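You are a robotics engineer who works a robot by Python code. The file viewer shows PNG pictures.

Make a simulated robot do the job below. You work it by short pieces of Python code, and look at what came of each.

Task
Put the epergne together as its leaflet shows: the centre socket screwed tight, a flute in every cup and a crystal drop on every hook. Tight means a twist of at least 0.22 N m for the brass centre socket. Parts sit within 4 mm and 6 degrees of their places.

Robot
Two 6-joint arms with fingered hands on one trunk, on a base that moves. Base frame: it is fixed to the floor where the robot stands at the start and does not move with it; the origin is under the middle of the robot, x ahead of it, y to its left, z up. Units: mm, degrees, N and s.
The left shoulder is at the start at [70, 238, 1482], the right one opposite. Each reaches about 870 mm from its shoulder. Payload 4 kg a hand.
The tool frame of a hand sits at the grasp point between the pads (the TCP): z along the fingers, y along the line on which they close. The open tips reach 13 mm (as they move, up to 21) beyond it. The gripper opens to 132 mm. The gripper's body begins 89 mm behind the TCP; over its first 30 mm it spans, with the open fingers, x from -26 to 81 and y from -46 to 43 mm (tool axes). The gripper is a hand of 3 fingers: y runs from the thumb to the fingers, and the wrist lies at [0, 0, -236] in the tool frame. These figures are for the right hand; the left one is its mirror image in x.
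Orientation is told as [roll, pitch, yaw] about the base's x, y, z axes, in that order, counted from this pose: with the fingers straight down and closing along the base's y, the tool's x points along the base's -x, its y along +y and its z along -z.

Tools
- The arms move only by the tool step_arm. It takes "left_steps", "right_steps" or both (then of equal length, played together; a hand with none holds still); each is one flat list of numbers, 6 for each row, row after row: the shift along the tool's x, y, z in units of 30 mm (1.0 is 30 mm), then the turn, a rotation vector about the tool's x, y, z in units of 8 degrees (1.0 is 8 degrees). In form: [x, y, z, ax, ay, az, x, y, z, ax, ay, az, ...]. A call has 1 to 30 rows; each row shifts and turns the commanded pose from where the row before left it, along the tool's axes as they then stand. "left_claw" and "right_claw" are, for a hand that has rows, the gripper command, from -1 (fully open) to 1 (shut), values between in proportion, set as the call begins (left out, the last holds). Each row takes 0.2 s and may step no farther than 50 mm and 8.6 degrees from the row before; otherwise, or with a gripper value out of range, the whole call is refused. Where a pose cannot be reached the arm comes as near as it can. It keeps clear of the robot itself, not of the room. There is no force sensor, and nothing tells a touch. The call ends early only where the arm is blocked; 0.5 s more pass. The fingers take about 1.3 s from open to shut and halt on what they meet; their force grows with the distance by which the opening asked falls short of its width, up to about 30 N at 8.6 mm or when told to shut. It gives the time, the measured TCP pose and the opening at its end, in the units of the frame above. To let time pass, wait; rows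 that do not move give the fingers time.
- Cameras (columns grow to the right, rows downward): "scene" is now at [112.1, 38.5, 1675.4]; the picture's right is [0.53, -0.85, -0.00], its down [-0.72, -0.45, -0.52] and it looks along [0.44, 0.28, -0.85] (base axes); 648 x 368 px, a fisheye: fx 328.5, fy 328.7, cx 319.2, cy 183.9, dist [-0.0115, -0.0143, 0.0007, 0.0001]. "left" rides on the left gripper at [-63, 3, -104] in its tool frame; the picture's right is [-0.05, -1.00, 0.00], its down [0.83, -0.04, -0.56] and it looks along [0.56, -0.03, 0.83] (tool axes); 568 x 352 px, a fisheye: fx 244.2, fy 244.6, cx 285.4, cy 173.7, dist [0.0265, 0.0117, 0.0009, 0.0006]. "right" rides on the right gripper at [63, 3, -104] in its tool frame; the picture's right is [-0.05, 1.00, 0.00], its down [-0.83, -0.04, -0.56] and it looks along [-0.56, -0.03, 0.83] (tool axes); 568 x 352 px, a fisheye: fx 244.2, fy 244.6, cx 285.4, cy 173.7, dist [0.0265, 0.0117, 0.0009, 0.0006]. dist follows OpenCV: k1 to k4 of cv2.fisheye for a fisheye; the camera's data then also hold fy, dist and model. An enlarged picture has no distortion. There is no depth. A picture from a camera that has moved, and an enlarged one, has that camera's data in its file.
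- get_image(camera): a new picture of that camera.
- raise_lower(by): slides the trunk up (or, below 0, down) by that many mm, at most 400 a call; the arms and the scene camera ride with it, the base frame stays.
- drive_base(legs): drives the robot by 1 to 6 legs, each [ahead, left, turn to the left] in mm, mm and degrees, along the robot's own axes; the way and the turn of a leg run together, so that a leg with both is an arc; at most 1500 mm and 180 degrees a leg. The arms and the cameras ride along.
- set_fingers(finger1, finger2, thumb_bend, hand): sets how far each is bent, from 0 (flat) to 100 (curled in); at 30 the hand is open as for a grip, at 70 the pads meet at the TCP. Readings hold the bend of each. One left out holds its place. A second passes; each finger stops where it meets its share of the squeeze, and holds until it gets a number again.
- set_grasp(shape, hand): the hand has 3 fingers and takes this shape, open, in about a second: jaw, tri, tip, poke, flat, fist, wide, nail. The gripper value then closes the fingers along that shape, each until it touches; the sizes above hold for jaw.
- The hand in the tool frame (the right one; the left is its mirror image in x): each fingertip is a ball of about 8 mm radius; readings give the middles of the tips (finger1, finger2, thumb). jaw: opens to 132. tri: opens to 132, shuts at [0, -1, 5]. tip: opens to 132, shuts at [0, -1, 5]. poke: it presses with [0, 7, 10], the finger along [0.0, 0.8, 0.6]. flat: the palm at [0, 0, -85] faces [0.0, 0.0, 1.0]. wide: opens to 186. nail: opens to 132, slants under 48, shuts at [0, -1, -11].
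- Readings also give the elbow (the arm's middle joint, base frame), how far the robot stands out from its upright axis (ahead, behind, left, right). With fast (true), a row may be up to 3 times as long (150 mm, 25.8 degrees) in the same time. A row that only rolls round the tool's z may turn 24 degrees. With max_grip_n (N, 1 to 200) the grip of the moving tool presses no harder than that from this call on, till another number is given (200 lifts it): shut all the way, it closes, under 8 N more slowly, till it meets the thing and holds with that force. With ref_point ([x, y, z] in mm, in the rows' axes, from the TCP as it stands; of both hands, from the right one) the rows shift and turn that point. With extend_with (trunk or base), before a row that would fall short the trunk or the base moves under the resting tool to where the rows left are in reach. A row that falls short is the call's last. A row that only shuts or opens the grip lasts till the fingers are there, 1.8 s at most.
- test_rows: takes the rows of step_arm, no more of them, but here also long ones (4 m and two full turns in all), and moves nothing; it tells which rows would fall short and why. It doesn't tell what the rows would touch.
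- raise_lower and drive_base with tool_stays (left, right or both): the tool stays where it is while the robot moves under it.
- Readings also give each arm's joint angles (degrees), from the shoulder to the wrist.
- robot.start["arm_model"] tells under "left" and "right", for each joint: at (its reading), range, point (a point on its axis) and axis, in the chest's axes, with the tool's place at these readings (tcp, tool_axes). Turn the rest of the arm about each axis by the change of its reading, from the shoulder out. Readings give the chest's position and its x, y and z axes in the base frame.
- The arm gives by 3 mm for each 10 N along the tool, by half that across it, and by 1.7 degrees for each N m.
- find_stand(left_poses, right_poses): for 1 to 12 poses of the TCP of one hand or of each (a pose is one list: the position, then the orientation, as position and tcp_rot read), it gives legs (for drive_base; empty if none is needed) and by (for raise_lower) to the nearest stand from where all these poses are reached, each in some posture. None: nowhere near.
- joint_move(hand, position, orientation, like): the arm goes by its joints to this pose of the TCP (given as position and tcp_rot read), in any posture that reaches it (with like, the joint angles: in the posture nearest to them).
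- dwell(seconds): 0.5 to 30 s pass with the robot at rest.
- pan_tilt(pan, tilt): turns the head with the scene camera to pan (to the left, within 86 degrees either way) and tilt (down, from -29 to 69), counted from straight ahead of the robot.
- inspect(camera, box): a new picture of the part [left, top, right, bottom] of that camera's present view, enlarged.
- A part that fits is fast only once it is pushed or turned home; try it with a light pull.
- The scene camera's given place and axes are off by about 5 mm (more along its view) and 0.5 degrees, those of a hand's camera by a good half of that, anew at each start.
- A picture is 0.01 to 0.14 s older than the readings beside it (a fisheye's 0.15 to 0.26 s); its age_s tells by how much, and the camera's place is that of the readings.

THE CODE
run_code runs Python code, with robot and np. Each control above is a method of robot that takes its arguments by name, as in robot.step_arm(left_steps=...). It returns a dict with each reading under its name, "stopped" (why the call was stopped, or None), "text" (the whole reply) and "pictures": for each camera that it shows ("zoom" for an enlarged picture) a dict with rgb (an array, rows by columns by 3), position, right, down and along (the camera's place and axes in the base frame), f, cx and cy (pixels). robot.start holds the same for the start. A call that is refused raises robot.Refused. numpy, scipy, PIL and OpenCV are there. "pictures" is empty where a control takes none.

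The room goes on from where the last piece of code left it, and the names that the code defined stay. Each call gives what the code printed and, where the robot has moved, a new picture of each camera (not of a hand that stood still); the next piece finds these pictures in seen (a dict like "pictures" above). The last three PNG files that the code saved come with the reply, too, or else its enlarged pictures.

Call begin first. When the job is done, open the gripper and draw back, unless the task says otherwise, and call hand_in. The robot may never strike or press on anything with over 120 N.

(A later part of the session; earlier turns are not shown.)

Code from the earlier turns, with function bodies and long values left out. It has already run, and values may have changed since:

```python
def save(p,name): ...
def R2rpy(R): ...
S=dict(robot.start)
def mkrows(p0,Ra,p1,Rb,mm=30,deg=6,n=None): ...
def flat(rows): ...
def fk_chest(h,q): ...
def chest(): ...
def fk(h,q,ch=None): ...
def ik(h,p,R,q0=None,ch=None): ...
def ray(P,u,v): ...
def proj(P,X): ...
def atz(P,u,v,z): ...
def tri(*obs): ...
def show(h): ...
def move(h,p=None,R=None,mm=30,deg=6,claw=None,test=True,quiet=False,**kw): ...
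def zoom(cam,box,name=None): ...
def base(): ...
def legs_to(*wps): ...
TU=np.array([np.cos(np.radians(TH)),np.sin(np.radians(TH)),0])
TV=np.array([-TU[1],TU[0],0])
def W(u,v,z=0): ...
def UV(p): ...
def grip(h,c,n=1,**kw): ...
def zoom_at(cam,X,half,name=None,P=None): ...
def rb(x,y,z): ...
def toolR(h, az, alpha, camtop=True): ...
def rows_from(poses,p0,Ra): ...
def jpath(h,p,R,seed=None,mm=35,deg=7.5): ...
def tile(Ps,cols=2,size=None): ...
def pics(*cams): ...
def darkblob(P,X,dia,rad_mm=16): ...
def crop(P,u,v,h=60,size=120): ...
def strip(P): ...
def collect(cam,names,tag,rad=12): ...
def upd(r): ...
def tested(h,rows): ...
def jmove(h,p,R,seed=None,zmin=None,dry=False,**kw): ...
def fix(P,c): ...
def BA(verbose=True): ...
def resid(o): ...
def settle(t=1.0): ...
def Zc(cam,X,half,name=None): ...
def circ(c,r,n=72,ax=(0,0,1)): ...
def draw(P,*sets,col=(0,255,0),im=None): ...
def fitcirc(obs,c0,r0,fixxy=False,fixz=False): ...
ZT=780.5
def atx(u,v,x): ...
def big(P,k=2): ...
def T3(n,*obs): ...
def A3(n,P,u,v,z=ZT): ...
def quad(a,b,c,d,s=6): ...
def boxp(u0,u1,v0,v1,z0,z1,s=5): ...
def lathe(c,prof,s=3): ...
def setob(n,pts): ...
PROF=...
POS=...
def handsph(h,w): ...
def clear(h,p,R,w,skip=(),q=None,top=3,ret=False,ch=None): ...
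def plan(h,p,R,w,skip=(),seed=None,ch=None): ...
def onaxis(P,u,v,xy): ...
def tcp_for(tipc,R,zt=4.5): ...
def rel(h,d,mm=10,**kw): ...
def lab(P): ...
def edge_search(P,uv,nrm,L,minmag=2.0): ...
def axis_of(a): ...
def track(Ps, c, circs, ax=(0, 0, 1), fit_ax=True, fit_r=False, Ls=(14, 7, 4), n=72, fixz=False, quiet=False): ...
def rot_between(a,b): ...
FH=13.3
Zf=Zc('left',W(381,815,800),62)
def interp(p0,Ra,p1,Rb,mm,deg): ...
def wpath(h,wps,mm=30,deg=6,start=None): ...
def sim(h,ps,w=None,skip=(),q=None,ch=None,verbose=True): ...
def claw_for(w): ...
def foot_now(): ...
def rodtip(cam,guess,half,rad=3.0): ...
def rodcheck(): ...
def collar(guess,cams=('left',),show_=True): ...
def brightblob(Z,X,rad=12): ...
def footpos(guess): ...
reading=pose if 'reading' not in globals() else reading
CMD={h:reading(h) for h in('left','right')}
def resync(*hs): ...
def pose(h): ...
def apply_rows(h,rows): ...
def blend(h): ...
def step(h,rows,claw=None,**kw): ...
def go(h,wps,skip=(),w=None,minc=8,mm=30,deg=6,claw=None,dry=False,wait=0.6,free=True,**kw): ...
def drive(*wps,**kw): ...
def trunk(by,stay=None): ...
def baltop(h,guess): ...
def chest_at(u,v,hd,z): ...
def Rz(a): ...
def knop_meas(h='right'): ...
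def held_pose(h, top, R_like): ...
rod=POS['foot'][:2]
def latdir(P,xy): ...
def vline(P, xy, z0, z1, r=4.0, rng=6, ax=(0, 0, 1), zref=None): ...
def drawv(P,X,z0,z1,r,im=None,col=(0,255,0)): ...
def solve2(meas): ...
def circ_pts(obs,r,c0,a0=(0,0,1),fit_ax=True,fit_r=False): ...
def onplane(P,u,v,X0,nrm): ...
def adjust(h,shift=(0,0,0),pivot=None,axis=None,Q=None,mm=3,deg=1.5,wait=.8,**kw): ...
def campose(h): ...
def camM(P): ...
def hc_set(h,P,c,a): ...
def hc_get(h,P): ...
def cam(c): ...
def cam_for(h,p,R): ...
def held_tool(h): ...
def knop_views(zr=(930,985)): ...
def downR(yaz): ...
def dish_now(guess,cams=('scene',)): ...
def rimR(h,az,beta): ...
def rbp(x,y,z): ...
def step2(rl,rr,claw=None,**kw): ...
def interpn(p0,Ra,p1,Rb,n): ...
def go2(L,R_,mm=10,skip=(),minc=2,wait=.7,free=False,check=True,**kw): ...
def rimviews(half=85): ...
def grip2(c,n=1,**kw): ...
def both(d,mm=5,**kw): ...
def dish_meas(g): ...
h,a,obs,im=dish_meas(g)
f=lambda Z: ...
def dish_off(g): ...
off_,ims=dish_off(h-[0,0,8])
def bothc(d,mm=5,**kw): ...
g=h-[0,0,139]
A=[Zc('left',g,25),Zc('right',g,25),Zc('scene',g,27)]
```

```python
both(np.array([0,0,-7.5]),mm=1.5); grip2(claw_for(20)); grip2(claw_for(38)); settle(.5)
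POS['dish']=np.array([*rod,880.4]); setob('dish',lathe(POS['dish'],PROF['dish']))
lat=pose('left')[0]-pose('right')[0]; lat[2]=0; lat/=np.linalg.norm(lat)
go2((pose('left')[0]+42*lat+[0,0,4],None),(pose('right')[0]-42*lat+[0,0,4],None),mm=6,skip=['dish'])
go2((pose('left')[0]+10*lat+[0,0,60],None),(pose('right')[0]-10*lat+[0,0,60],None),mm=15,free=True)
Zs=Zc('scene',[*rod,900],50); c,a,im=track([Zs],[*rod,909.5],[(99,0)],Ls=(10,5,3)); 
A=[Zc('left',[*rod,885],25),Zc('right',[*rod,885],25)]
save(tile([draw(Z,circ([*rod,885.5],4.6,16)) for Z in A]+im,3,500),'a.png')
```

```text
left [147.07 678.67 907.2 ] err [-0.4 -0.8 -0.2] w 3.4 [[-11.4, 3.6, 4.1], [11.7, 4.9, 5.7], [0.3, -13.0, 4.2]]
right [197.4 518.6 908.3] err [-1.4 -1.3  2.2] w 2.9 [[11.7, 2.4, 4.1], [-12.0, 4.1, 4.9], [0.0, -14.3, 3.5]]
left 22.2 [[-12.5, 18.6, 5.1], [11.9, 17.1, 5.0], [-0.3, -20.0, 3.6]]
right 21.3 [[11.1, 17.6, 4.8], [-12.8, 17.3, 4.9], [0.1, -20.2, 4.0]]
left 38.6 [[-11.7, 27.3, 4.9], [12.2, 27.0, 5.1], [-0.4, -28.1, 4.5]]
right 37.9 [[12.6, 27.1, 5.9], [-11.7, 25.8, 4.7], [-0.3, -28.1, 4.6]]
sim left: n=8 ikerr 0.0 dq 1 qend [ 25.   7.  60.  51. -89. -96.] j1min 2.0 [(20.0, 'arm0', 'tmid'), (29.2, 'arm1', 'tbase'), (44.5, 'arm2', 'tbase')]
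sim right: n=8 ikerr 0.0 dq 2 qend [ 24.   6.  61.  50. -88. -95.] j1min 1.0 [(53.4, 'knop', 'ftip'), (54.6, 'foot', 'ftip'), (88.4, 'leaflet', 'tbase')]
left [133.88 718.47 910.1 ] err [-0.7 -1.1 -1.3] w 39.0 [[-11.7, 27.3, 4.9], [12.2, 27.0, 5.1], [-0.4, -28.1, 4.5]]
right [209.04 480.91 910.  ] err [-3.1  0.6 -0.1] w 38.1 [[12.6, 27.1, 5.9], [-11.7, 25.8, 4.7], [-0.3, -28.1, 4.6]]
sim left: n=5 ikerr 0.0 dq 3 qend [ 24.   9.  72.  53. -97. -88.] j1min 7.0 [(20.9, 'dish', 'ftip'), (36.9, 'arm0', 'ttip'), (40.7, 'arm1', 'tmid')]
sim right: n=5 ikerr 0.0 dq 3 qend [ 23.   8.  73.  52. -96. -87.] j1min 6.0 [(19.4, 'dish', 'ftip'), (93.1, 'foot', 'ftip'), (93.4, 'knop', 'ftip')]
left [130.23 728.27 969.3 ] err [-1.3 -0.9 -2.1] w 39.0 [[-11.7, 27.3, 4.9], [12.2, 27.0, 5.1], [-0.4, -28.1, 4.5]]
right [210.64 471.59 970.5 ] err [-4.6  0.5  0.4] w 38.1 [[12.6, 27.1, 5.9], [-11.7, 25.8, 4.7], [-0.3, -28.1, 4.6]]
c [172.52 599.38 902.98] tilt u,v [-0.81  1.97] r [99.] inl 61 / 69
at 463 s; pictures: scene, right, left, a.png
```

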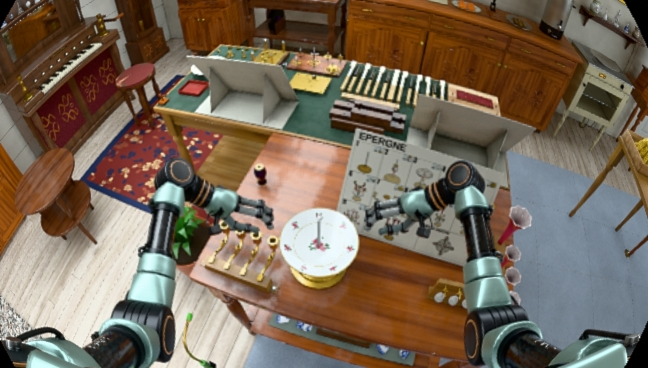

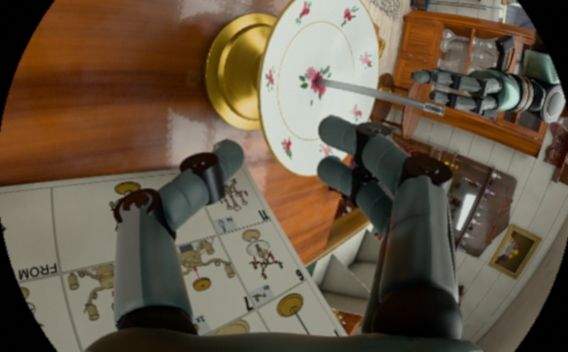

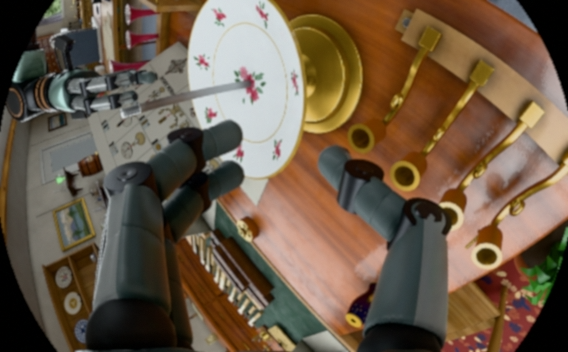

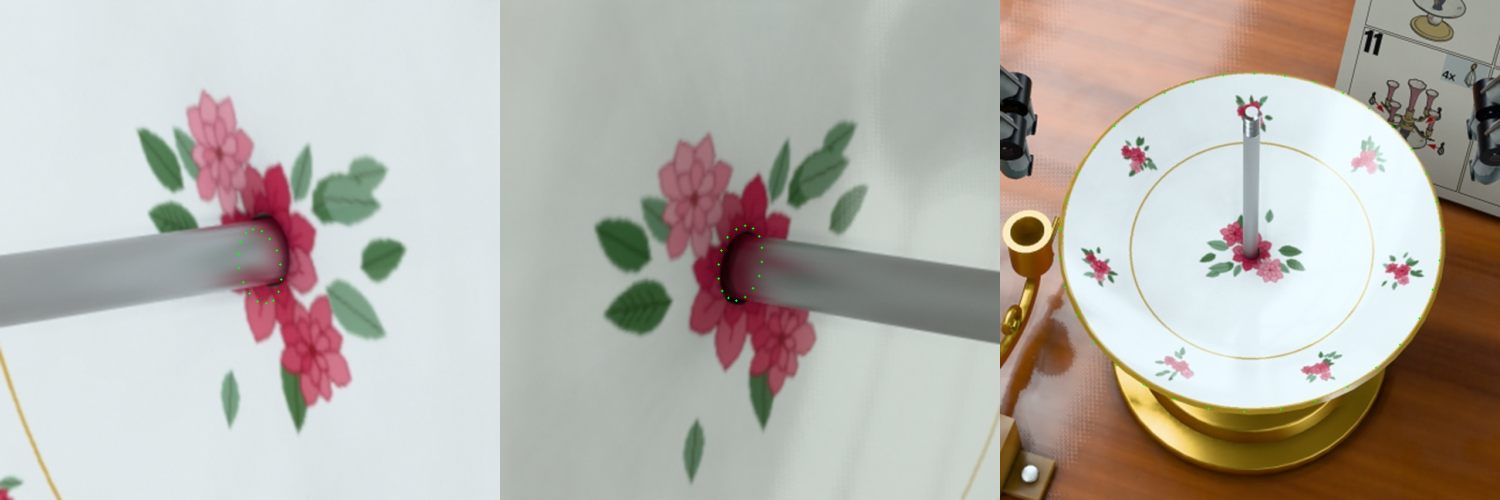

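```python
POS['foot']=np.array([*rod,ZT]); setob('foot',lathe(POS['foot'],PROF['foot']))
Rp=toolR('right',FH+62,64); hz=np.array([*(Rp[:2,2]/np.linalg.norm(Rp[:2,2])),0])
p,R=pose('right')
try:
    jmove('right',np.array([*rod,990])-90*hz,Rp,seed=[10,5,0,100,45,-70,40],dry=True)
    rows,ps,q1=jpath('right',np.array([*rod,990])-90*hz,Rp,[10,5,0,100,45,-70,40]); sim('right',ps,50)
except Exception as e: print(e)
for d_ in(0,70,139): plan('right',np.array([*rod,915])-d_*hz+14*Rp[:,2],Rp,5,skip=['foot','dish','knop'],seed=[10,5,0,100,45,-70,40])
plan('right',np.array([*rod,917])+16*Rp[:,2],Rp,50,skip=['foot'],seed=[10,5,0,100,45,-70,40])
```

```text
18 [-17.7   -8.43   0.   111.89  45.91 -54.55  26.11] [[206.68 478.71 964.89]
 [188.32 499.81 953.78]
 [170.88 516.18 950.18]
 [155.32 526.7  953.55]
 [142.3  530.29 963.08]
 [132.08 526.08 977.79]]
sim right: n=18 ikerr 0.0 dq 6 qend [-18.  -8. 112.  46. -55.  26.] j1min -8.0 [(7.0, 'dish', 'ttip'), (39.1, 'foot', 'ftip'), (75.9, 'knop', 'ttip')]
ik 0.0 [ -1.96 -15.12   0.    80.39  47.94 -41.72  12.68] [(98.5, 'arm0', 'ttip'), (106.9, 'table', 'ftip'), (114.8, 'armrack', 'tbase')]
ik 0.0 [-11.43  -9.47   0.    91.38  53.62 -44.68  12.4 ] [(102.7, 'droprack', 'wrist'), (106.9, 'table', 'ftip'), (147.3, 'armrack', 'tmid')]
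ik 0.0 [-20.03  -1.61   0.    99.19  62.23 -44.35  11.38] [(100.0, 'droprack', 'flange'), (106.9, 'table', 'ftip'), (175.7, 'flute0', 'wrist')]
ik 0.0 [ -1.76 -15.29   0.    80.33  47.61 -41.75  12.91] [(-0.2, 'dish', 'ftip'), (13.6, 'knop', 'ftip'), (88.2, 'arm0', 'ttip')]
at 463 s; pictures: none, as the robot has not moved
```

```python
Rp=toolR('right',FH+82,64); hz=np.array([*(Rp[:2,2]/np.linalg.norm(Rp[:2,2])),0])
p,R=pose('right')
go('right',[(p+[0,0,15],None),(np.array([*rod,990])-110*hz,Rp)],w=50,claw=claw_for(50),deg=5)
go('right',[(np.array([*rod,960])+10*Rp[:,2],Rp),(np.array([*rod,920])+15*Rp[:,2],Rp,8)],w=50,minc=2)
grip('right',1,max_grip_n=200); settle(.5)
dd=W(105,475)-np.array([*rod,0]); dd/=np.linalg.norm(dd)
def stand_state(guess):
    Zs=Zc('scene',[*guess[:2],880],62); c,a,im=track([Zs],[*guess[:2],909],[(99,0)],Ls=(25,12,5,3)); 
    cf,af,im2=track([Zs],[*guess[:2],786],[(80,0)],fit_ax=False,fixz=True,Ls=(25,12,5,3)); return c,cf,[draw(Zs,circ(c,99,60,a),circ(cf,80,60))]
c0,cf0,im0=stand_state(rod)
adjust('right',16*dd,mm=1.5); print(reading('right')[0]-pose('right')[0],S['right_fingertips'])
c1,cf1,im1=stand_state(rod+6*dd[:2]); save(tile(im0+im1,2),'a.png')
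```

```text
sim right: n=23 ikerr 0.0 dq 5 qend [ -4.   9.  99.  68. -68.  18.] j1min 8.0 [(55.2, 'dish', 'ttip'), (86.6, 'foot', 'ftip'), (123.2, 'leaflet', 'tbase')]
right at [154.97 488.66 991.5 ] err [ 1.4 -0.2  1.5] 0.1 w 50.2
sim right: n=11 ikerr 0.0 dq 5 qend [  8.  -8.  71.  57. -60.   3.] j1min -9.0 [(3.2, 'dish', 'ftip'), (16.1, 'knop', 'ftip'), (21.0, 'foot', 'ftip')]
right at [169.12 612.42 914.1 ] err [-1.9  0.6  0.7] 0.2 w 50.2
right width 0.1 bend [71.0, 70.0, 70.0] tips [[12.5, 4.8, 5.6], [-12.2, 8.3, 4.9], [-0.7, -6.0, 3.7]]
c [170.67 596.29 909.72] tilt u,v [1.67 0.36] r [99.] inl 59 / 66
c [170.96 598.58 786.  ] tilt u,v [ 0. -0.] r [80.] inl 38 / 43
[0.18 8.04 1.51] [[11.7, -2.7, 2.4], [-12.9, 5.2, 4.4], [-0.1, 0.2, 1.3]]
c [168.71 591.72 912.78] tilt u,v [1.87 0.04] r [99.] inl 61 / 68
c [170.43 594.61 786.  ] tilt u,v [-0. -0.] r [80.] inl 42 / 45
at 479 s; pictures: scene, right, a.png
```

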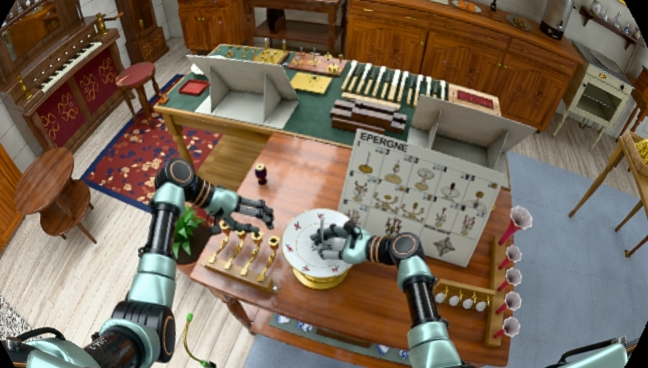

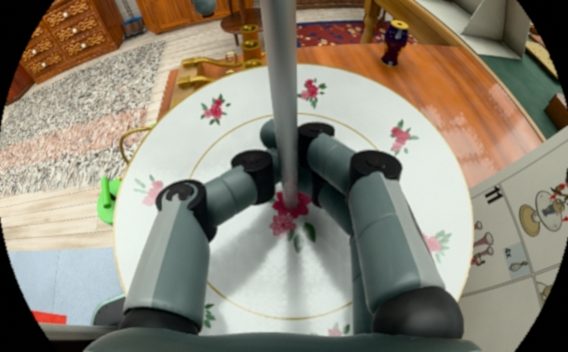

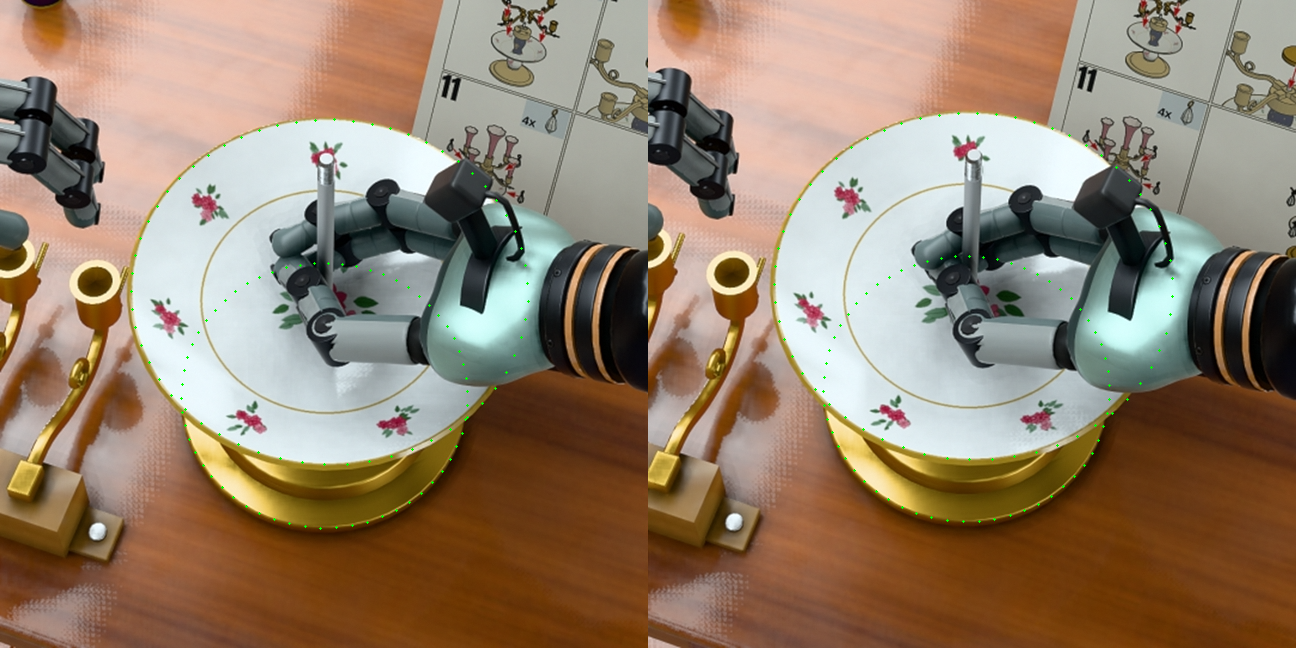

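```python
adjust('right',25*dd,mm=1.5); print(reading('right')[0]-pose('right')[0],S['right_fingertips'])
c1,cf1,im1=stand_state(rod+30*dd[:2]); save(tile(im1,1),'a.png')
```

```text
!! off by [ 1.   14.38  9.01]
Traceback (most recent call last):
  File "code93", line 2, in <module>
    adjust('right',25*dd,mm=1.5); print(reading('right')[0]-pose('right')[0],S['right_fingertips'])
    ~~~~~~^^^^^^^^^^^^^^^^^^^^^^
  File "code70", line 4, in adjust
    p1=pivot+Q@(p-pivot)+np.array(shift,float); rows=rows_from(interp(p,R,p1,Q@R,mm,deg),p,R); r=step(h,rows,**kw)
                                                                                                 ~~~~^^^^^^^^^^^^^
  File "code57", line 21, in step
    print('!! off by',reading(h)[0]-CMD[h][0]); resync(h); raise RuntimeError('move ended early: '+str(r.get('stopped')))
                                                           ^^^^^^^^^^^^^^^^^^^^^^^^^^^^^^^^^^^^^^^^^^^^^^^^^^^^^^^^^^^^^^
RuntimeError: move ended early: None
at 482 s; pictures: scene, right
```

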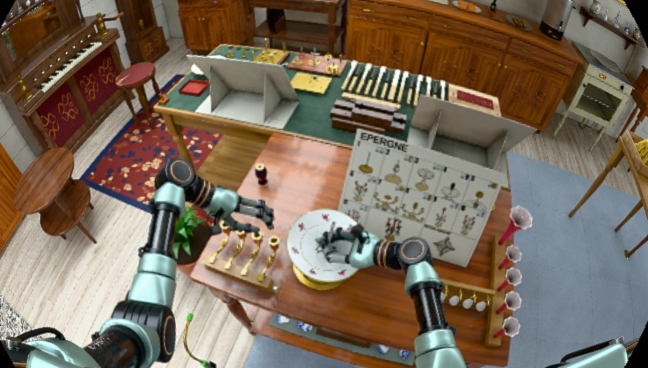

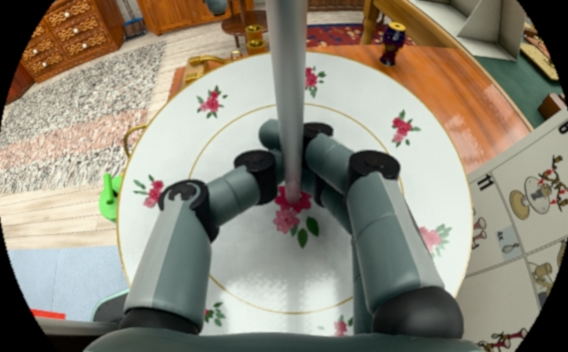

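```python
CMD['right']=(CMD['right'][0]-np.array([1.,14.38,9.01]),Rp.copy())
c1,cf1,im1=stand_state(rod+20*dd[:2]); Zl=Zc('left',[*rod,850],85)
x=vline(Zl,rod+20*dd[:2],960,1000,rng=25); 
save(tile(im1+[Zl],2),'a.png'); show('right')
```

```text
c [169.11 578.64 906.22] tilt u,v [-1.52 -6.23] r [99.] inl 62 / 63
c [169.16 590.56 786.  ] tilt u,v [-0. -0.] r [80.] inl 36 / 46
right p [436.1 495.1 922.6] rpy [  1.7  65.  -82.9] w 0.1 q [  3.   -6.    0.   78.6  60.4 -61.6   2.9] t 482.3
at 482 s; pictures: a.png
```

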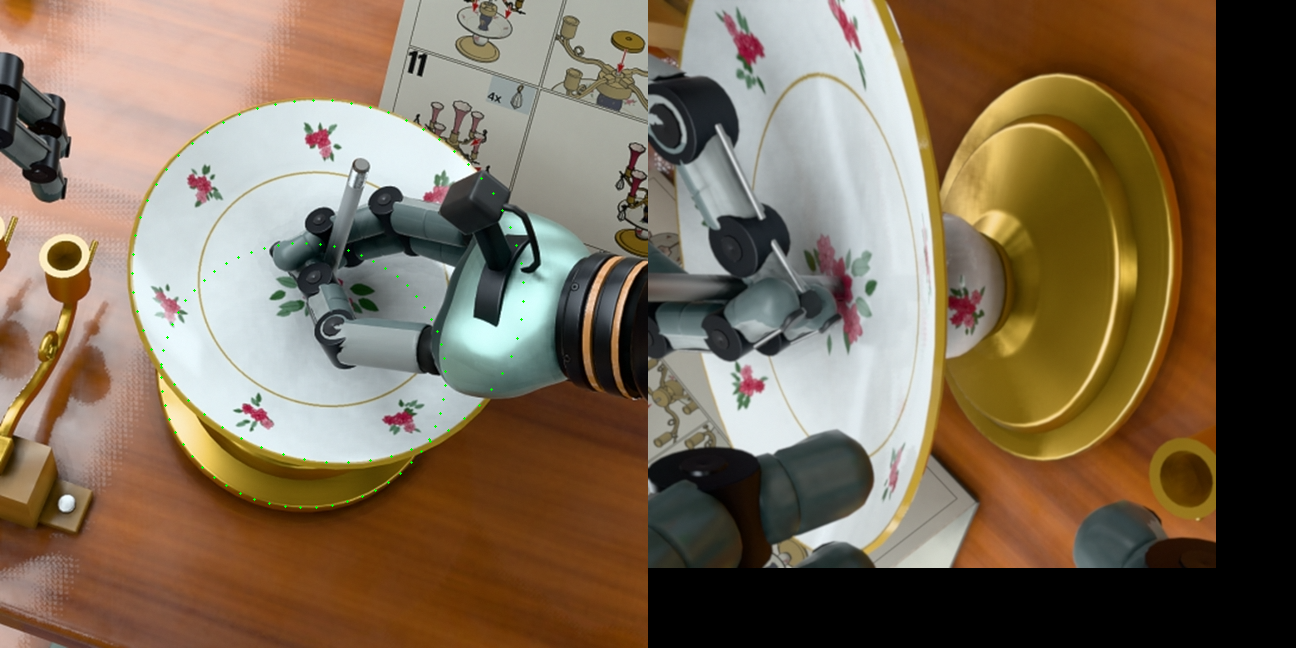

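```python
def step(h,rows,claw=None,tol=15,**kw):
    r=None
    for i in range(0,len(rows),30):
        a={h+'_steps':flat(rows[i:i+30])}
        if claw is not None: a[h+'_claw']=claw
        r=upd(robot.step_arm(**a,**kw)); apply_rows(h,rows[i:i+30])
        if r.get('stopped'): resync(h); raise RuntimeError('move ended early: '+str(r.get('stopped')))
        if np.linalg.norm(reading(h)[0]-CMD[h][0])>tol: raise RuntimeError(f'off by {reading(h)[0]-CMD[h][0]} (CMD kept)')
    return r
adjust('right',-36*dd,mm=1.5,tol=25); print(reading('right')[0]-pose('right')[0],S['right_fingertips'])
grip('right',claw_for(50)); settle(.6); print(reading('right')[0]-pose('right')[0]); blend('right')
c1,cf1,im1=stand_state(rod+5*dd[:2]); save(tile(im1,1),'a.png')
```

```text
[-5.41  3.68 -2.59] [[11.5, -2.7, 3.2], [-12.5, 1.8, 3.2], [-0.4, 0.9, 0.8]]
right width 50.7 bend [55.0, 55.0, 54.0] tips [[12.0, 32.9, 5.6], [-10.9, 33.1, 5.6], [0.2, -35.1, 3.3]]
[-0.21  1.88 -1.19]
c [161.45 587.81 911.62] tilt u,v [1.85 0.65] r [99.] inl 58 / 66
c [162.28 589.64 786.  ] tilt u,v [ 0. -0.] r [80.] inl 36 / 40
at 490 s; pictures: scene, right, a.png
```

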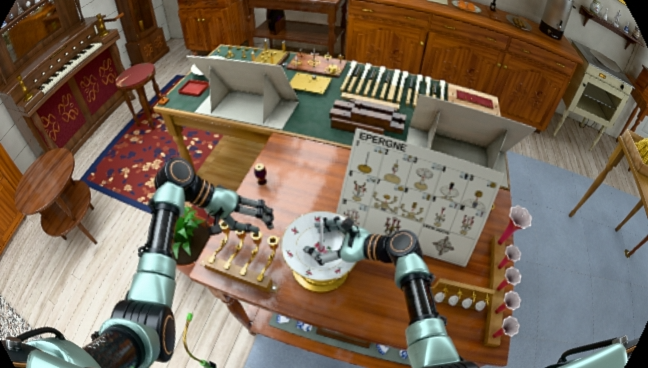

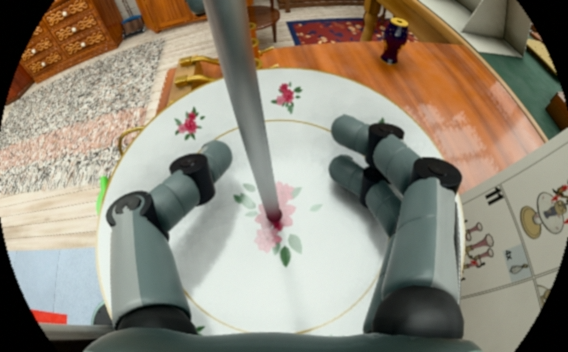

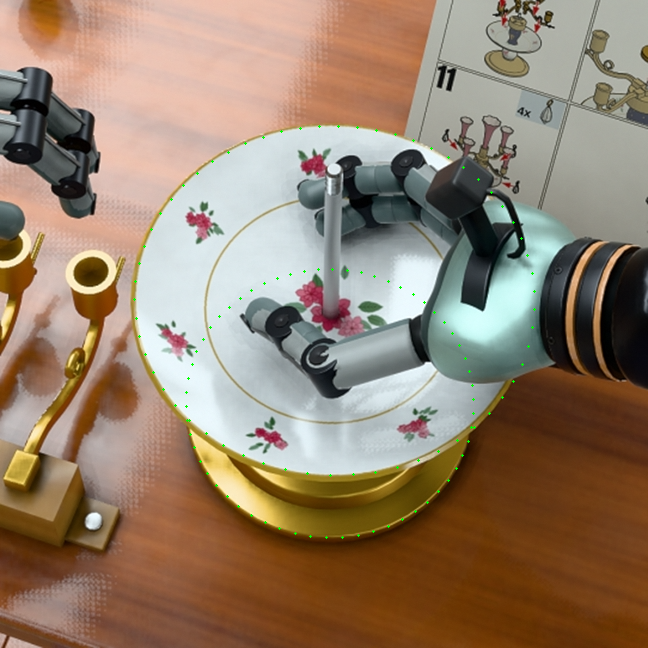

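```python
def set_stand(xy,extra=()):
    global rod
    rod=np.array(xy[:2],float)
    for n,z in (('foot',ZT),('knop',820.5),('dish',880.4))+tuple(extra): POS[n]=np.array([*rod,z]); setob(n,lathe(POS[n],PROF[n]))
set_stand(W(161,589))
p,R=pose('right')
go('right',[(p+[0,0,25],None,8),(p+[0,0,45]-70*hz,None),(p+[0,0,90]-150*hz,None)],w=50,minc=1)
p,R=pose('left'); go('left',[(p+[0,0,20]+60*TV-40*TU,None)])
p,R=pose('left'); hd=base()[2]
rows,ps,q1=jpath('left',rb(470,300,1000),toolR('left',hd-20,10),[10,15,0,100,20,-100,80]); sim('left',ps); print(min(a[2] for a,_ in ps))
tested('left',rows); step('left',rows); settle(.5); blend('left')
drive([*W(-338,424)[:2],13.3],[*W(-275,440)[:2],13.3]); upd(robot.pan_tilt(pan=12,tilt=58)); print(UV(pose('left')[0]),UV(pose('right')[0]))
```

```text
sim right: n=11 ikerr 0.0 dq 4 qend [ -7.  15. 103.  73. -67.  20.] j1min -9.0 [(8.3, 'dish', 'ftip'), (16.0, 'foot', 'ttip'), (24.8, 'knop', 'ftip')]
right at [ 146.83  459.44 1001.7 ] err [-0.5 -0.3 -1.3] 0.1 w 50.7
sim left: n=3 ikerr 0.0 dq 3 qend [ 21.  19.  76.  63. -99. -88.] j1min 9.0 [(84.5, 'dish', 'ftip'), (92.8, 'arm1', 'ttip'), (97.5, 'arm0', 'ttip')]
left at [ 91.16 788.58 991.4 ] err [0.2 0.1 1. ] 0.1 w 39.0
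sim left: n=23 ikerr 0.0 dq 7 qend [   8.   18.  110.   23. -107.   78.] j1min 18.0 [(118.2, 'arm2', 'ttip'), (119.6, 'arm1', 'ttip'), (121.7, 'dish', 'ftip')]
977.7931494728344
base [-278.35  446.92] 0.0 t 504.2
[196.64 737.96 999.5 ] [ 195.77  322.62 1000.7 ]
at 505 s; pictures: scene, right, left
```

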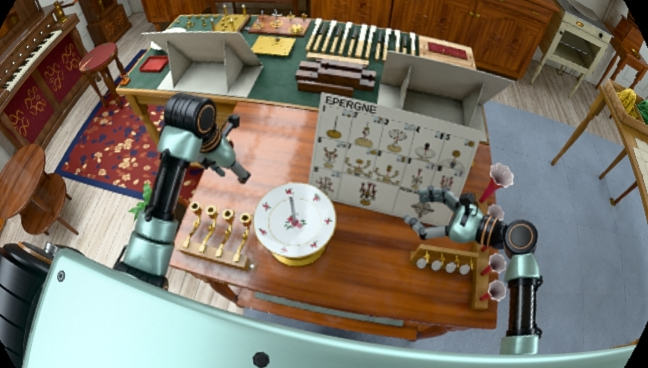

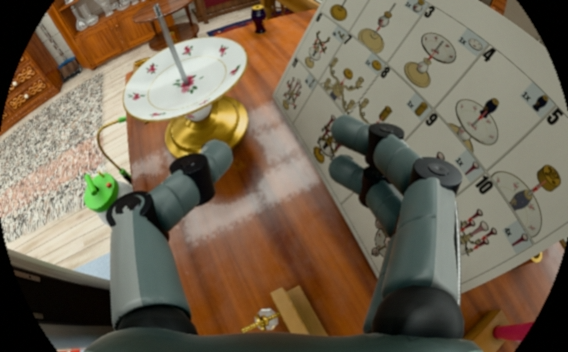

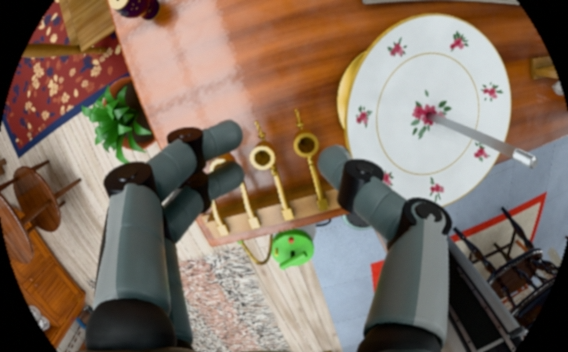

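```python
trunk(-70,'right')
Zs=Zc('scene',[*rod,880],62); Zl=Zc('left',[*rod,900],100); c,a,im=track([Zs,Zl],[*rod,909],[(99,0)],Ls=(25,12,5,3),fit_ax=False)
Zl2=Zc('left',[*rod,950],80); x1=vline(Zs,rod,905,990); x2=vline(Zl2,rod,905,990); o=solve2([(latdir(Z,rod),(x-[*rod,0])@latdir(Z,rod)) for Z,x in((Zs,x1),(Zl2,x2))]); set_stand(rod+o[:2]); print(UV([*rod,0]))
for az,al in((-118,35),(-125,35),(-125,30)):
    Rq=toolR('left',FH+az,al,False); e=-np.array([*(Rq[:2,2]/np.linalg.norm(Rq[:2,2])),0])
    tz=9.7+12*np.sin(np.radians(al))
    for s in (0,125): plan('left',tcp_for(np.array([*rod,ZT+tz])+(84-s)*e,Rq),Rq,22,skip=['table']+(['foot','dish','knop'] if s else []),seed=[20,10,0,80,40,-100,130])
```

```text
chest z 1345.2 L [195.99 737.8  929.1 ] R [ 196.46  322.04 1001.4 ]
c [160.23 588.32 909.51] tilt u,v [0. 0.] r [99.] inl 119 / 132
lateral [-0.15  0.4 ] res [-0.  0.] -> du,dv -0.48 -0.03
[160.52 588.97   0.  ]
ik 0.0 [  27.24   11.5     0.     51.73   38.91 -100.17  144.86] [(-7.2, 'arm0', 'fbase'), (2.6, 'foot', 'ttip'), (22.2, 'dish', 'flange')]
ik 0.0 [  12.81   -0.39    0.     74.37   31.07 -103.08  155.15] [(43.3, 'arm0', 'cam'), (72.8, 'armrack', 'fbase'), (89.7, 'arm1', 'cam')]
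ik 0.0 [  33.35    9.38    0.     42.45   33.78 -100.27  137.22] [(2.1, 'arm0', 'fbase'), (2.5, 'foot', 'ttip'), (22.2, 'dish', 'flange')]
ik 0.0 [  14.83   -1.17    0.     71.66   28.36 -105.9   148.8 ] [(51.6, 'arm0', 'cam'), (69.6, 'armrack', 'fbase'), (95.4, 'leaflet', 'tbase')]
ik 0.0 [  29.      8.42    0.     51.77   30.38 -100.62  140.23] [(1.1, 'foot', 'ftip'), (4.7, 'arm0', 'fbase'), (12.3, 'dish', 'flange')]
ik 0.0 [  12.59   -3.2     0.     76.44   22.35 -105.42  149.18] [(53.6, 'arm0', 'cam'), (70.6, 'armrack', 'fbase'), (97.5, 'leaflet', 'tbase')]
at 508 s; pictures: scene, left, 973_zoom.png, 975_zoom.png, 977_zoom.png
```

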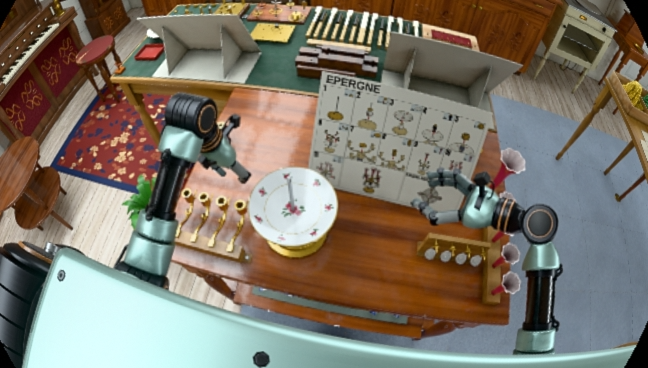

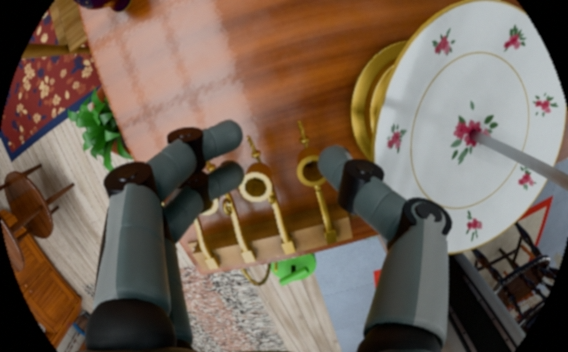

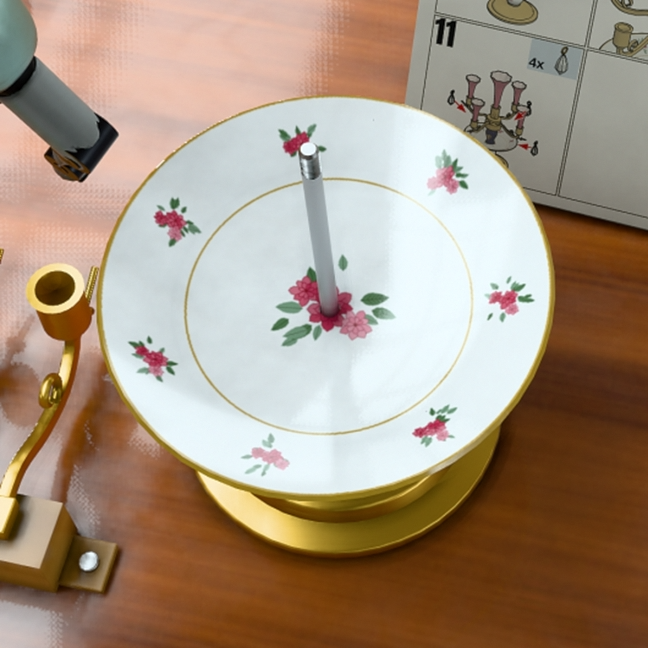

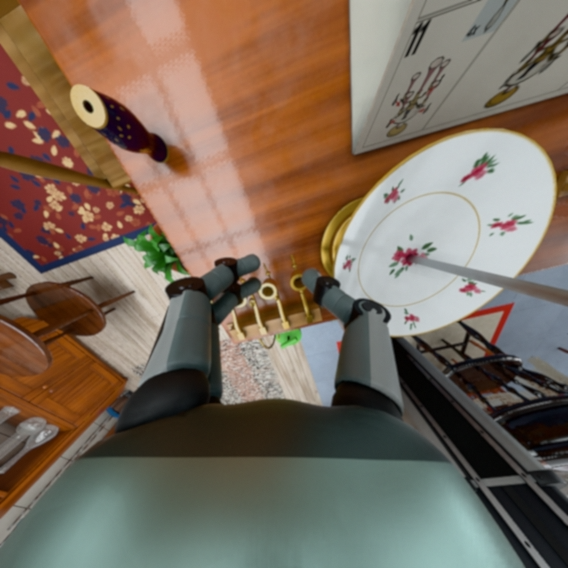

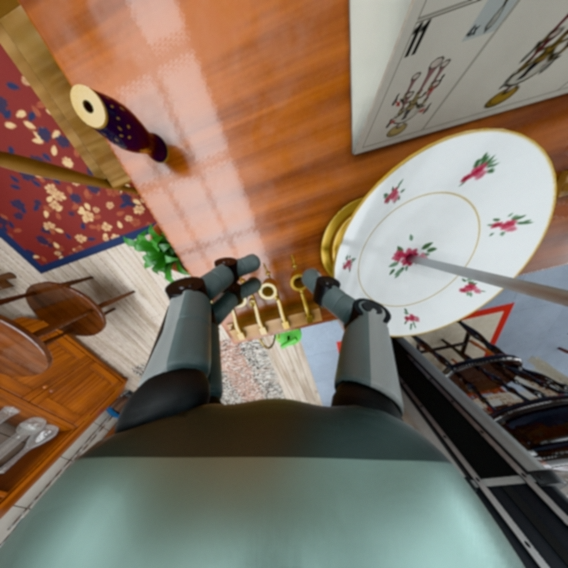

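```python
def pushpose(az,al,r=84):
    Rq=toolR('left',FH+az,al,False); e=-np.array([*(Rq[:2,2]/np.linalg.norm(Rq[:2,2])),0])
    return tcp_for(np.array([*rod,ZT+10+12*np.sin(np.radians(al))])+r*e,Rq),Rq,e
for cz in(1345,1290):
  for az,al in((-138,33),(-142,33)):
    pq,Rq,e=pushpose(az,al,94); ch=(np.array([*S['chest position'][:2],cz]),chest()[1])
    for s in (0,55): plan('left',pq-s*e,Rq,20,skip=['table']+(['foot','dish','knop'] if s else []),seed=[20,10,0,80,40,-100,130],ch=ch)
    plan('left',pq-60*Rq[:,2],Rq,20,seed=[20,10,0,80,40,-100,130],ch=ch)
```

```text
ik 1.4 [ 51.73   5.6    0.    10.75  22.58 -90.13 121.42] [(7.0, 'foot', 'ftip'), (22.1, 'arm0', 'fbase'), (28.3, 'dish', 'flange')]
ik 0.0 [  30.92    2.63    0.     48.51   23.73 -104.74  131.17] [(32.0, 'arm0', 'fbase'), (57.4, 'leaflet', 'tbase'), (79.4, 'arm1', 'fbase')]
ik 0.0 [ 56.02   7.62   0.    12.18  22.52 -96.43 121.68] [(36.6, 'dish', 'fmid'), (51.5, 'table', 'ftip'), (54.6, 'leaflet', 'tbase')]
ik 6.6 [ 52.21   4.45   0.    10.75  20.43 -90.33 119.24] [(7.0, 'foot', 'ftip'), (27.4, 'leaflet', 'tbase'), (28.3, 'dish', 'flange')]
ik 0.0 [  33.06    1.65    0.     45.05   21.24 -104.66  127.44] [(36.3, 'arm0', 'fbase'), (57.2, 'leaflet', 'tbase'), (82.7, 'arm1', 'fbase')]
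ik 5.9 [ 57.25   6.28   0.    10.75  20.32 -95.8  119.23] [(36.7, 'dish', 'fmid'), (44.2, 'leaflet', 'tbase'), (51.4, 'table', 'ftip')]
ik 0.0 [  39.71    6.28    0.     43.57   25.52 -109.48  129.98] [(7.0, 'foot', 'ftip'), (22.1, 'arm0', 'fbase'), (28.3, 'dish', 'flange')]
ik 1.3 [  28.53    2.98    0.     62.26   25.87 -115.    136.16] [(32.0, 'arm0', 'fbase'), (57.4, 'leaflet', 'tbase'), (79.4, 'arm1', 'fbase')]
ik 0.0 [  45.65    8.43    0.     42.01   26.43 -114.29  129.99] [(36.6, 'dish', 'fmid'), (51.5, 'table', 'ftip'), (54.6, 'leaflet', 'tbase')]
ik 0.0 [  42.88    4.91    0.     38.2    22.53 -108.45  125.88] [(7.0, 'foot', 'ftip'), (27.4, 'leaflet', 'tbase'), (28.3, 'dish', 'flange')]
ik 3.3 [  30.49    1.9     0.     58.93   23.2  -115.    131.96] [(36.3, 'arm0', 'fbase'), (57.2, 'leaflet', 'tbase'), (82.7, 'arm1', 'fbase')]
ik 0.0 [  49.43    6.81    0.     35.43   23.01 -112.65  125.54] [(36.7, 'dish', 'fmid'), (44.2, 'leaflet', 'tbase'), (51.4, 'table', 'ftip')]
at 508 s; pictures: none, as the robot has not moved
```

```python
p,R=pose('left'); c3=np.array([*rod,ZT])
pq,Rq,e=pushpose(-136,31,95); R1=toolR('left',FH-136,5,False)
go('left',[(c3+160*e+[0,0,135],R1)],claw=claw_for(20),w=38)
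go('left',[(c3+155*e+[0,0,70],R1)],w=20)
trunk(-30,'both')
go('left',[(c3+135*e+[0,0,45],toolR('left',FH-136,18,False)),(pq+[0,0,8],Rq,10)],w=20,deg=4,minc=5)
Zl=Zc('left',pq,100); Zr=Zc('right',[*rod,830],50); save(tile([Zl,Zr],2),'a.png')
```

```text
sim left: n=11 ikerr 0.0 dq 6 qend [  31.    5.   77.    8. -111.  134.] j1min 5.0 [(19.5, 'dish', 'ttip'), (61.2, 'arm1', 'ftip'), (64.1, 'arm0', 'ttip')]
left at [273.75 700.31 915.9 ] err [-1.9 -0.2  0.4] 0.4 w 20.1
sim left: n=3 ikerr 0.0 dq 4 qend [  28.    4.   69.    7. -101.  133.] j1min 4.0 [(39.6, 'dish', 'fmid'), (55.5, 'table', 'ftip'), (57.6, 'arm0', 'fmid')]
left at [273.94 698.93 852.5 ] err [1.3 2.7 2. ] 0.3 w 20.2
chest z 1315.2 L [274.32 699.25 852.9 ] R [ 196.32  321.46 1002.7 ]
sim left: n=9 ikerr 0.0 dq 4 qend [  37.    6.   45.   25. -107.  131.] j1min 4.0 [(9.1, 'table', 'ftip'), (13.8, 'foot', 'ftip'), (20.8, 'arm0', 'fbase')]
left at [230.48 655.05 806.7 ] err [ 0.3 -1.5 -1.8] 0.3 w 20.2
at 517 s; pictures: scene, left, a.png
```

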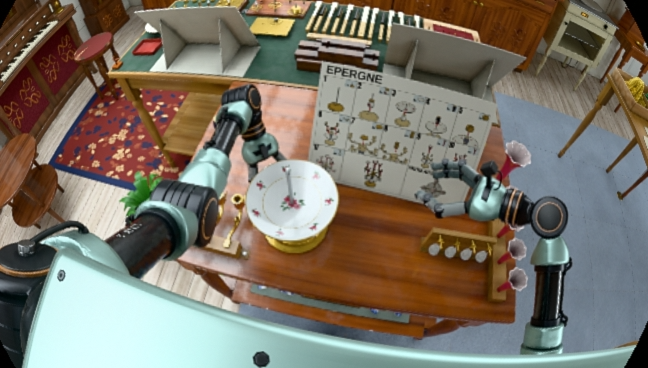

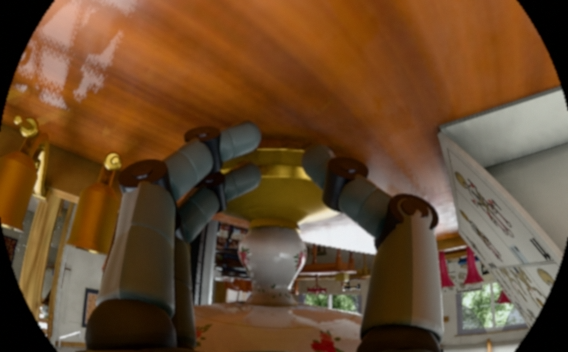

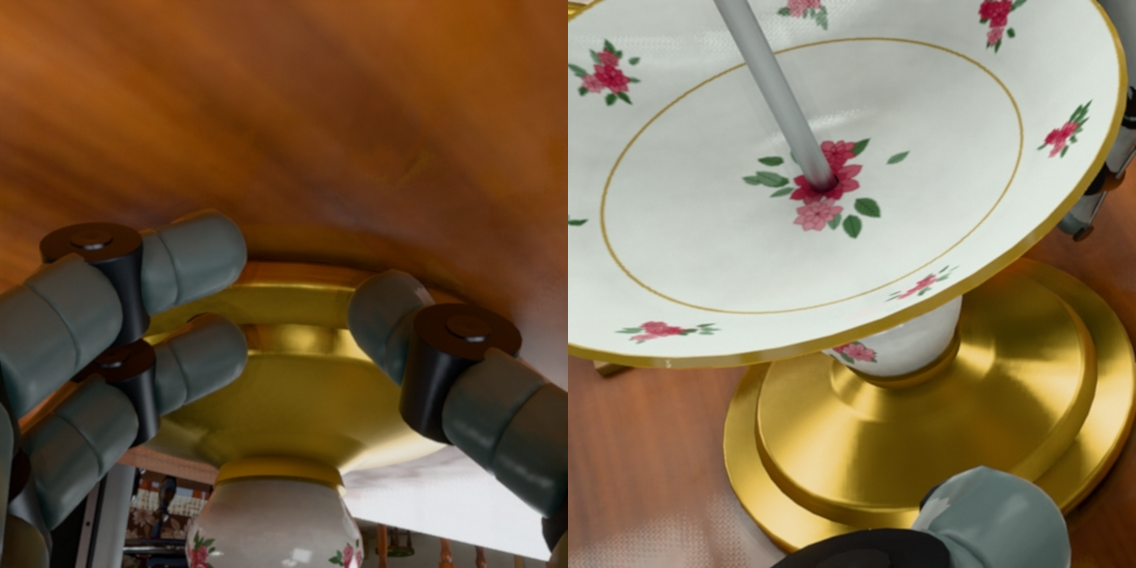

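```python
adjust('left',[0,0,-7.5],mm=2.5); p,R=pose('left')
go('left',[(p-40*e,None)],skip=['foot','dish','knop','table'],mm=2,free=False,tol=25); print(S['left_fingertips'])
def locate_stand(guess,cams=('scene','right'),zr=(905,990),rng=14):
    Zs=[Zc(c,[*guess[:2],(zr[0]+zr[1])/2],35 if c=='scene' else 50) for c in cams]; xs=[vline(Z,guess,*zr,rng=rng) for Z in Zs]
    o=solve2([(latdir(Z,guess),(x-[*guess[:2],0])@latdir(Z,guess)) for Z,x in zip(Zs,xs)]); X=np.array([*guess[:2],0])+o; print('stand',UV(X)[:2])
    return X[:2],[drawv(Z,X,*zr,4) for Z in Zs]
x,im=locate_stand(rod-15*e[:2]); save(tile(im+[Zc('left',pose('left')[0],100)],3,480),'a.png')
```

```text
sim left: n=20 ikerr 0.0 dq 1 qend [  29.    4.   57.   25. -109.  135.] j1min 4.0 [(17.3, 'arm0', 'fbase'), (38.0, 'leaflet', 'tbase'), (60.2, 'arm1', 'fbase')]
left at [205.5  630.23 808.  ] err [3.2 3.  7.9] 0.4 w 18.9
[[-11.4, 18.2, 5.6], [11.5, 18.2, 6.3], [-0.2, -18.6, 5.1]]
lateral [-0.8   4.75] res [-0. -0.] -> du,dv 4.58 2.58
stand [154.32 581.13]
at 524 s; pictures: scene, left, a.png
```

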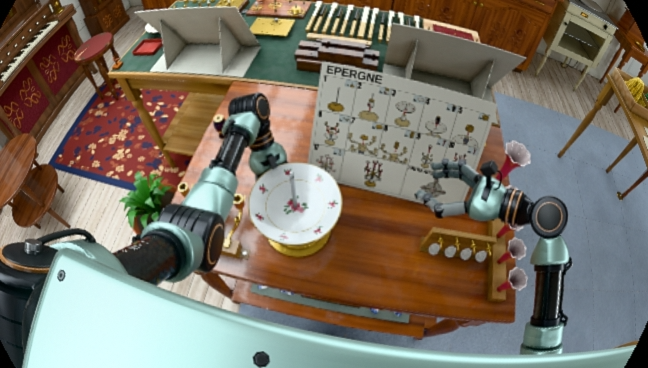

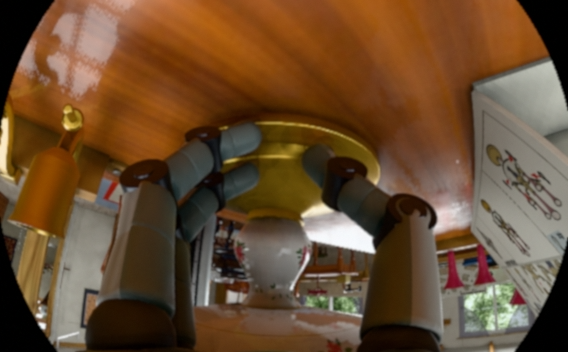

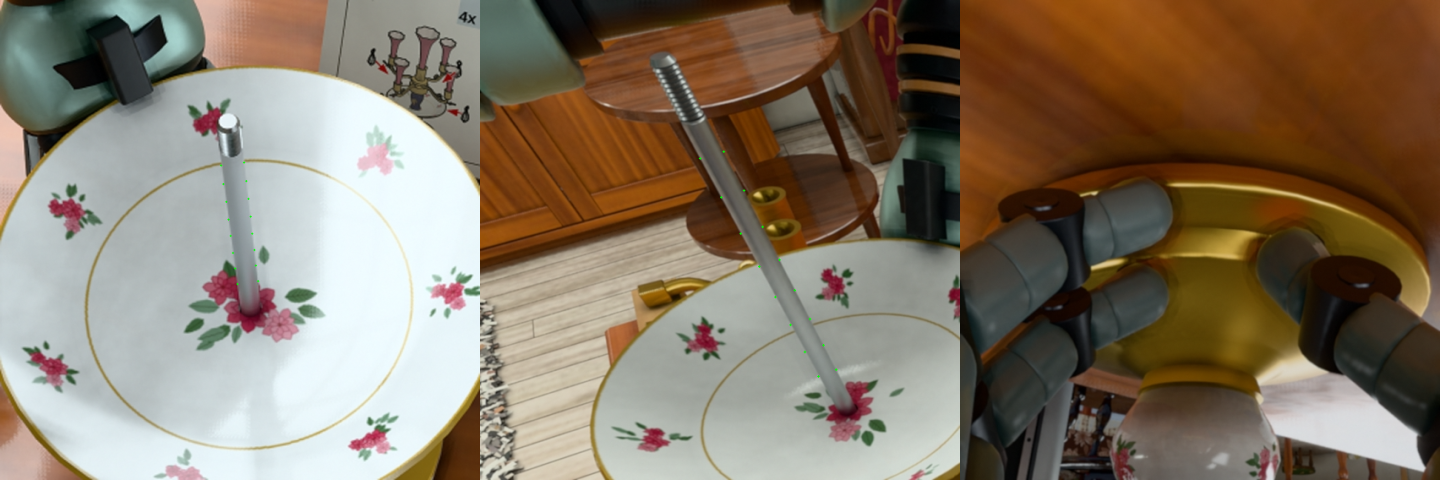

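```python
p,R=reading('left'); X=p+R@[30,0,-120]
save(tile([Zc('right',X,40),Zc('scene',X,30)],2),'a.png')
c,a,im=track([Zc('scene',[*x,890],62)],[*x,909],[(99,0)],Ls=(14,8,3))
```

```text
c [157.55 580.31 899.99] tilt u,v [-0.47  0.59] r [99.] inl 63 / 71
at 525 s; pictures: a.png
```

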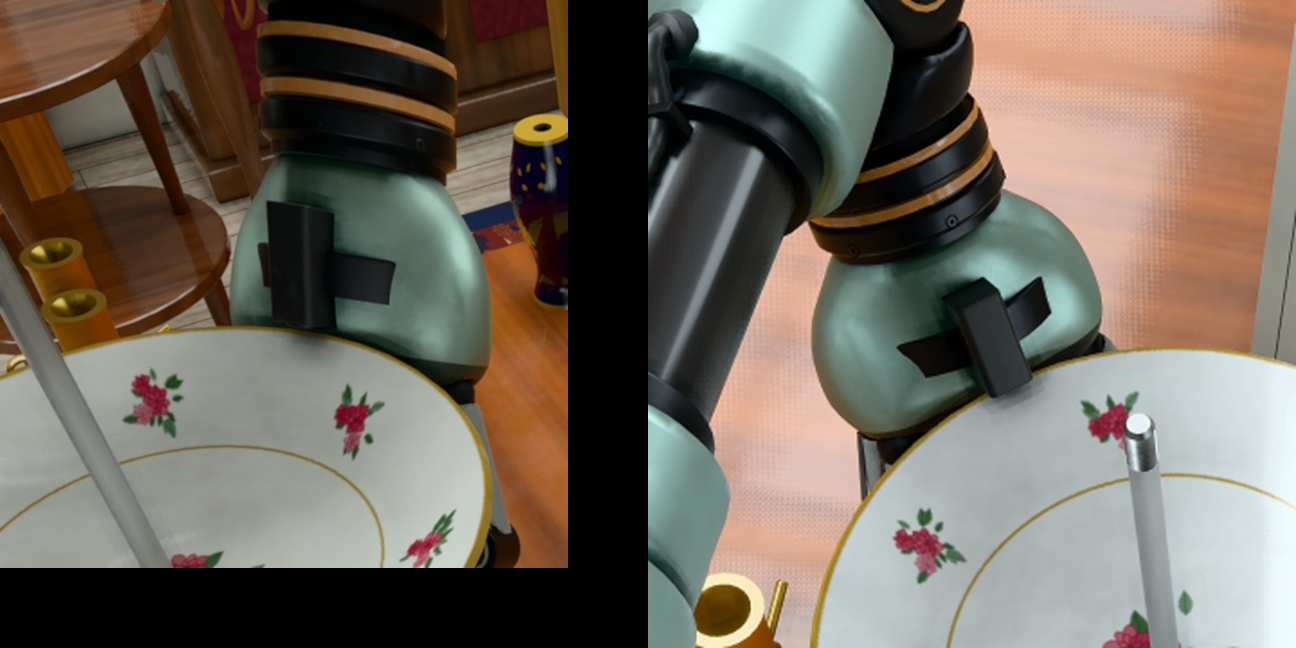

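```python
Za,Zb=Zc('right',X,40),Zc('scene',X,30)
for o in[((272,322),(345,396)),((332,325),(383,381)),((267,200),(309,298)),((332,210),(345,285))]:
    Y,e_=tri((Za,*o[0]),(Zb,*o[1])); print(R.T@(Y-p),e_,'r',np.linalg.norm(Y[:2]-x).round(1),'z',Y[2].round(1))
adjust('left',34*e,mm=3,tol=25); print(reading('left')[0]-pose('left')[0])
c0_=W(380.3,815.5,790)
for n,pts in dict(rimtop=[(66,310),(516,310),(290,118),(290,508)],rimbot=[(290,519),(150,478),(440,472)],stepbot=[(105,305),(479,305),(295,459)],steptop=[(117,292),(469,290),(295,438),(293,134)]).items():
    print(n,end=' '); fitcirc([(Zf,pts)],c0_,70,fixxy=True)
x,im=locate_stand(x); set_stand(x)
```

```text
[  42.38    5.51 -101.7 ] [1.3, 1.3] r 86.8 z 917.1
[  35.74   -9.41 -100.63] [1.9, 1.9] r 92.2 z 912.7
[  41.65    4.97 -133.61] [2.2, 2.2] r 103.7 z 944.1
[  32.8    -9.4  -131.48] [0.6, 0.6] r 110.5 z 937.7
[ 0.39 -1.3   0.18]
rimtop centre [602.49 767.12 789.02] [380.3  815.5  789.02] r 78.98 res 0.63
rimbot centre [602.49 767.12 791.25] [380.3  815.5  791.25] r 82.74 res 0.9
stepbot centre [602.49 767.12 792.91] [380.3  815.5  792.91] r 65.6 res 0.45
steptop centre [602.49 767.12 798.81] [380.3  815.5  798.81] r 61.35 res 0.89
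lateral [ 2.9 -4.6] res [-0. -0.] -> du,dv -4.36 -4.77
stand [149.96 576.36]
at 529 s; pictures: scene, left, 1016_zoom.png, 1020_zoom.png, 1022_zoom.png
```

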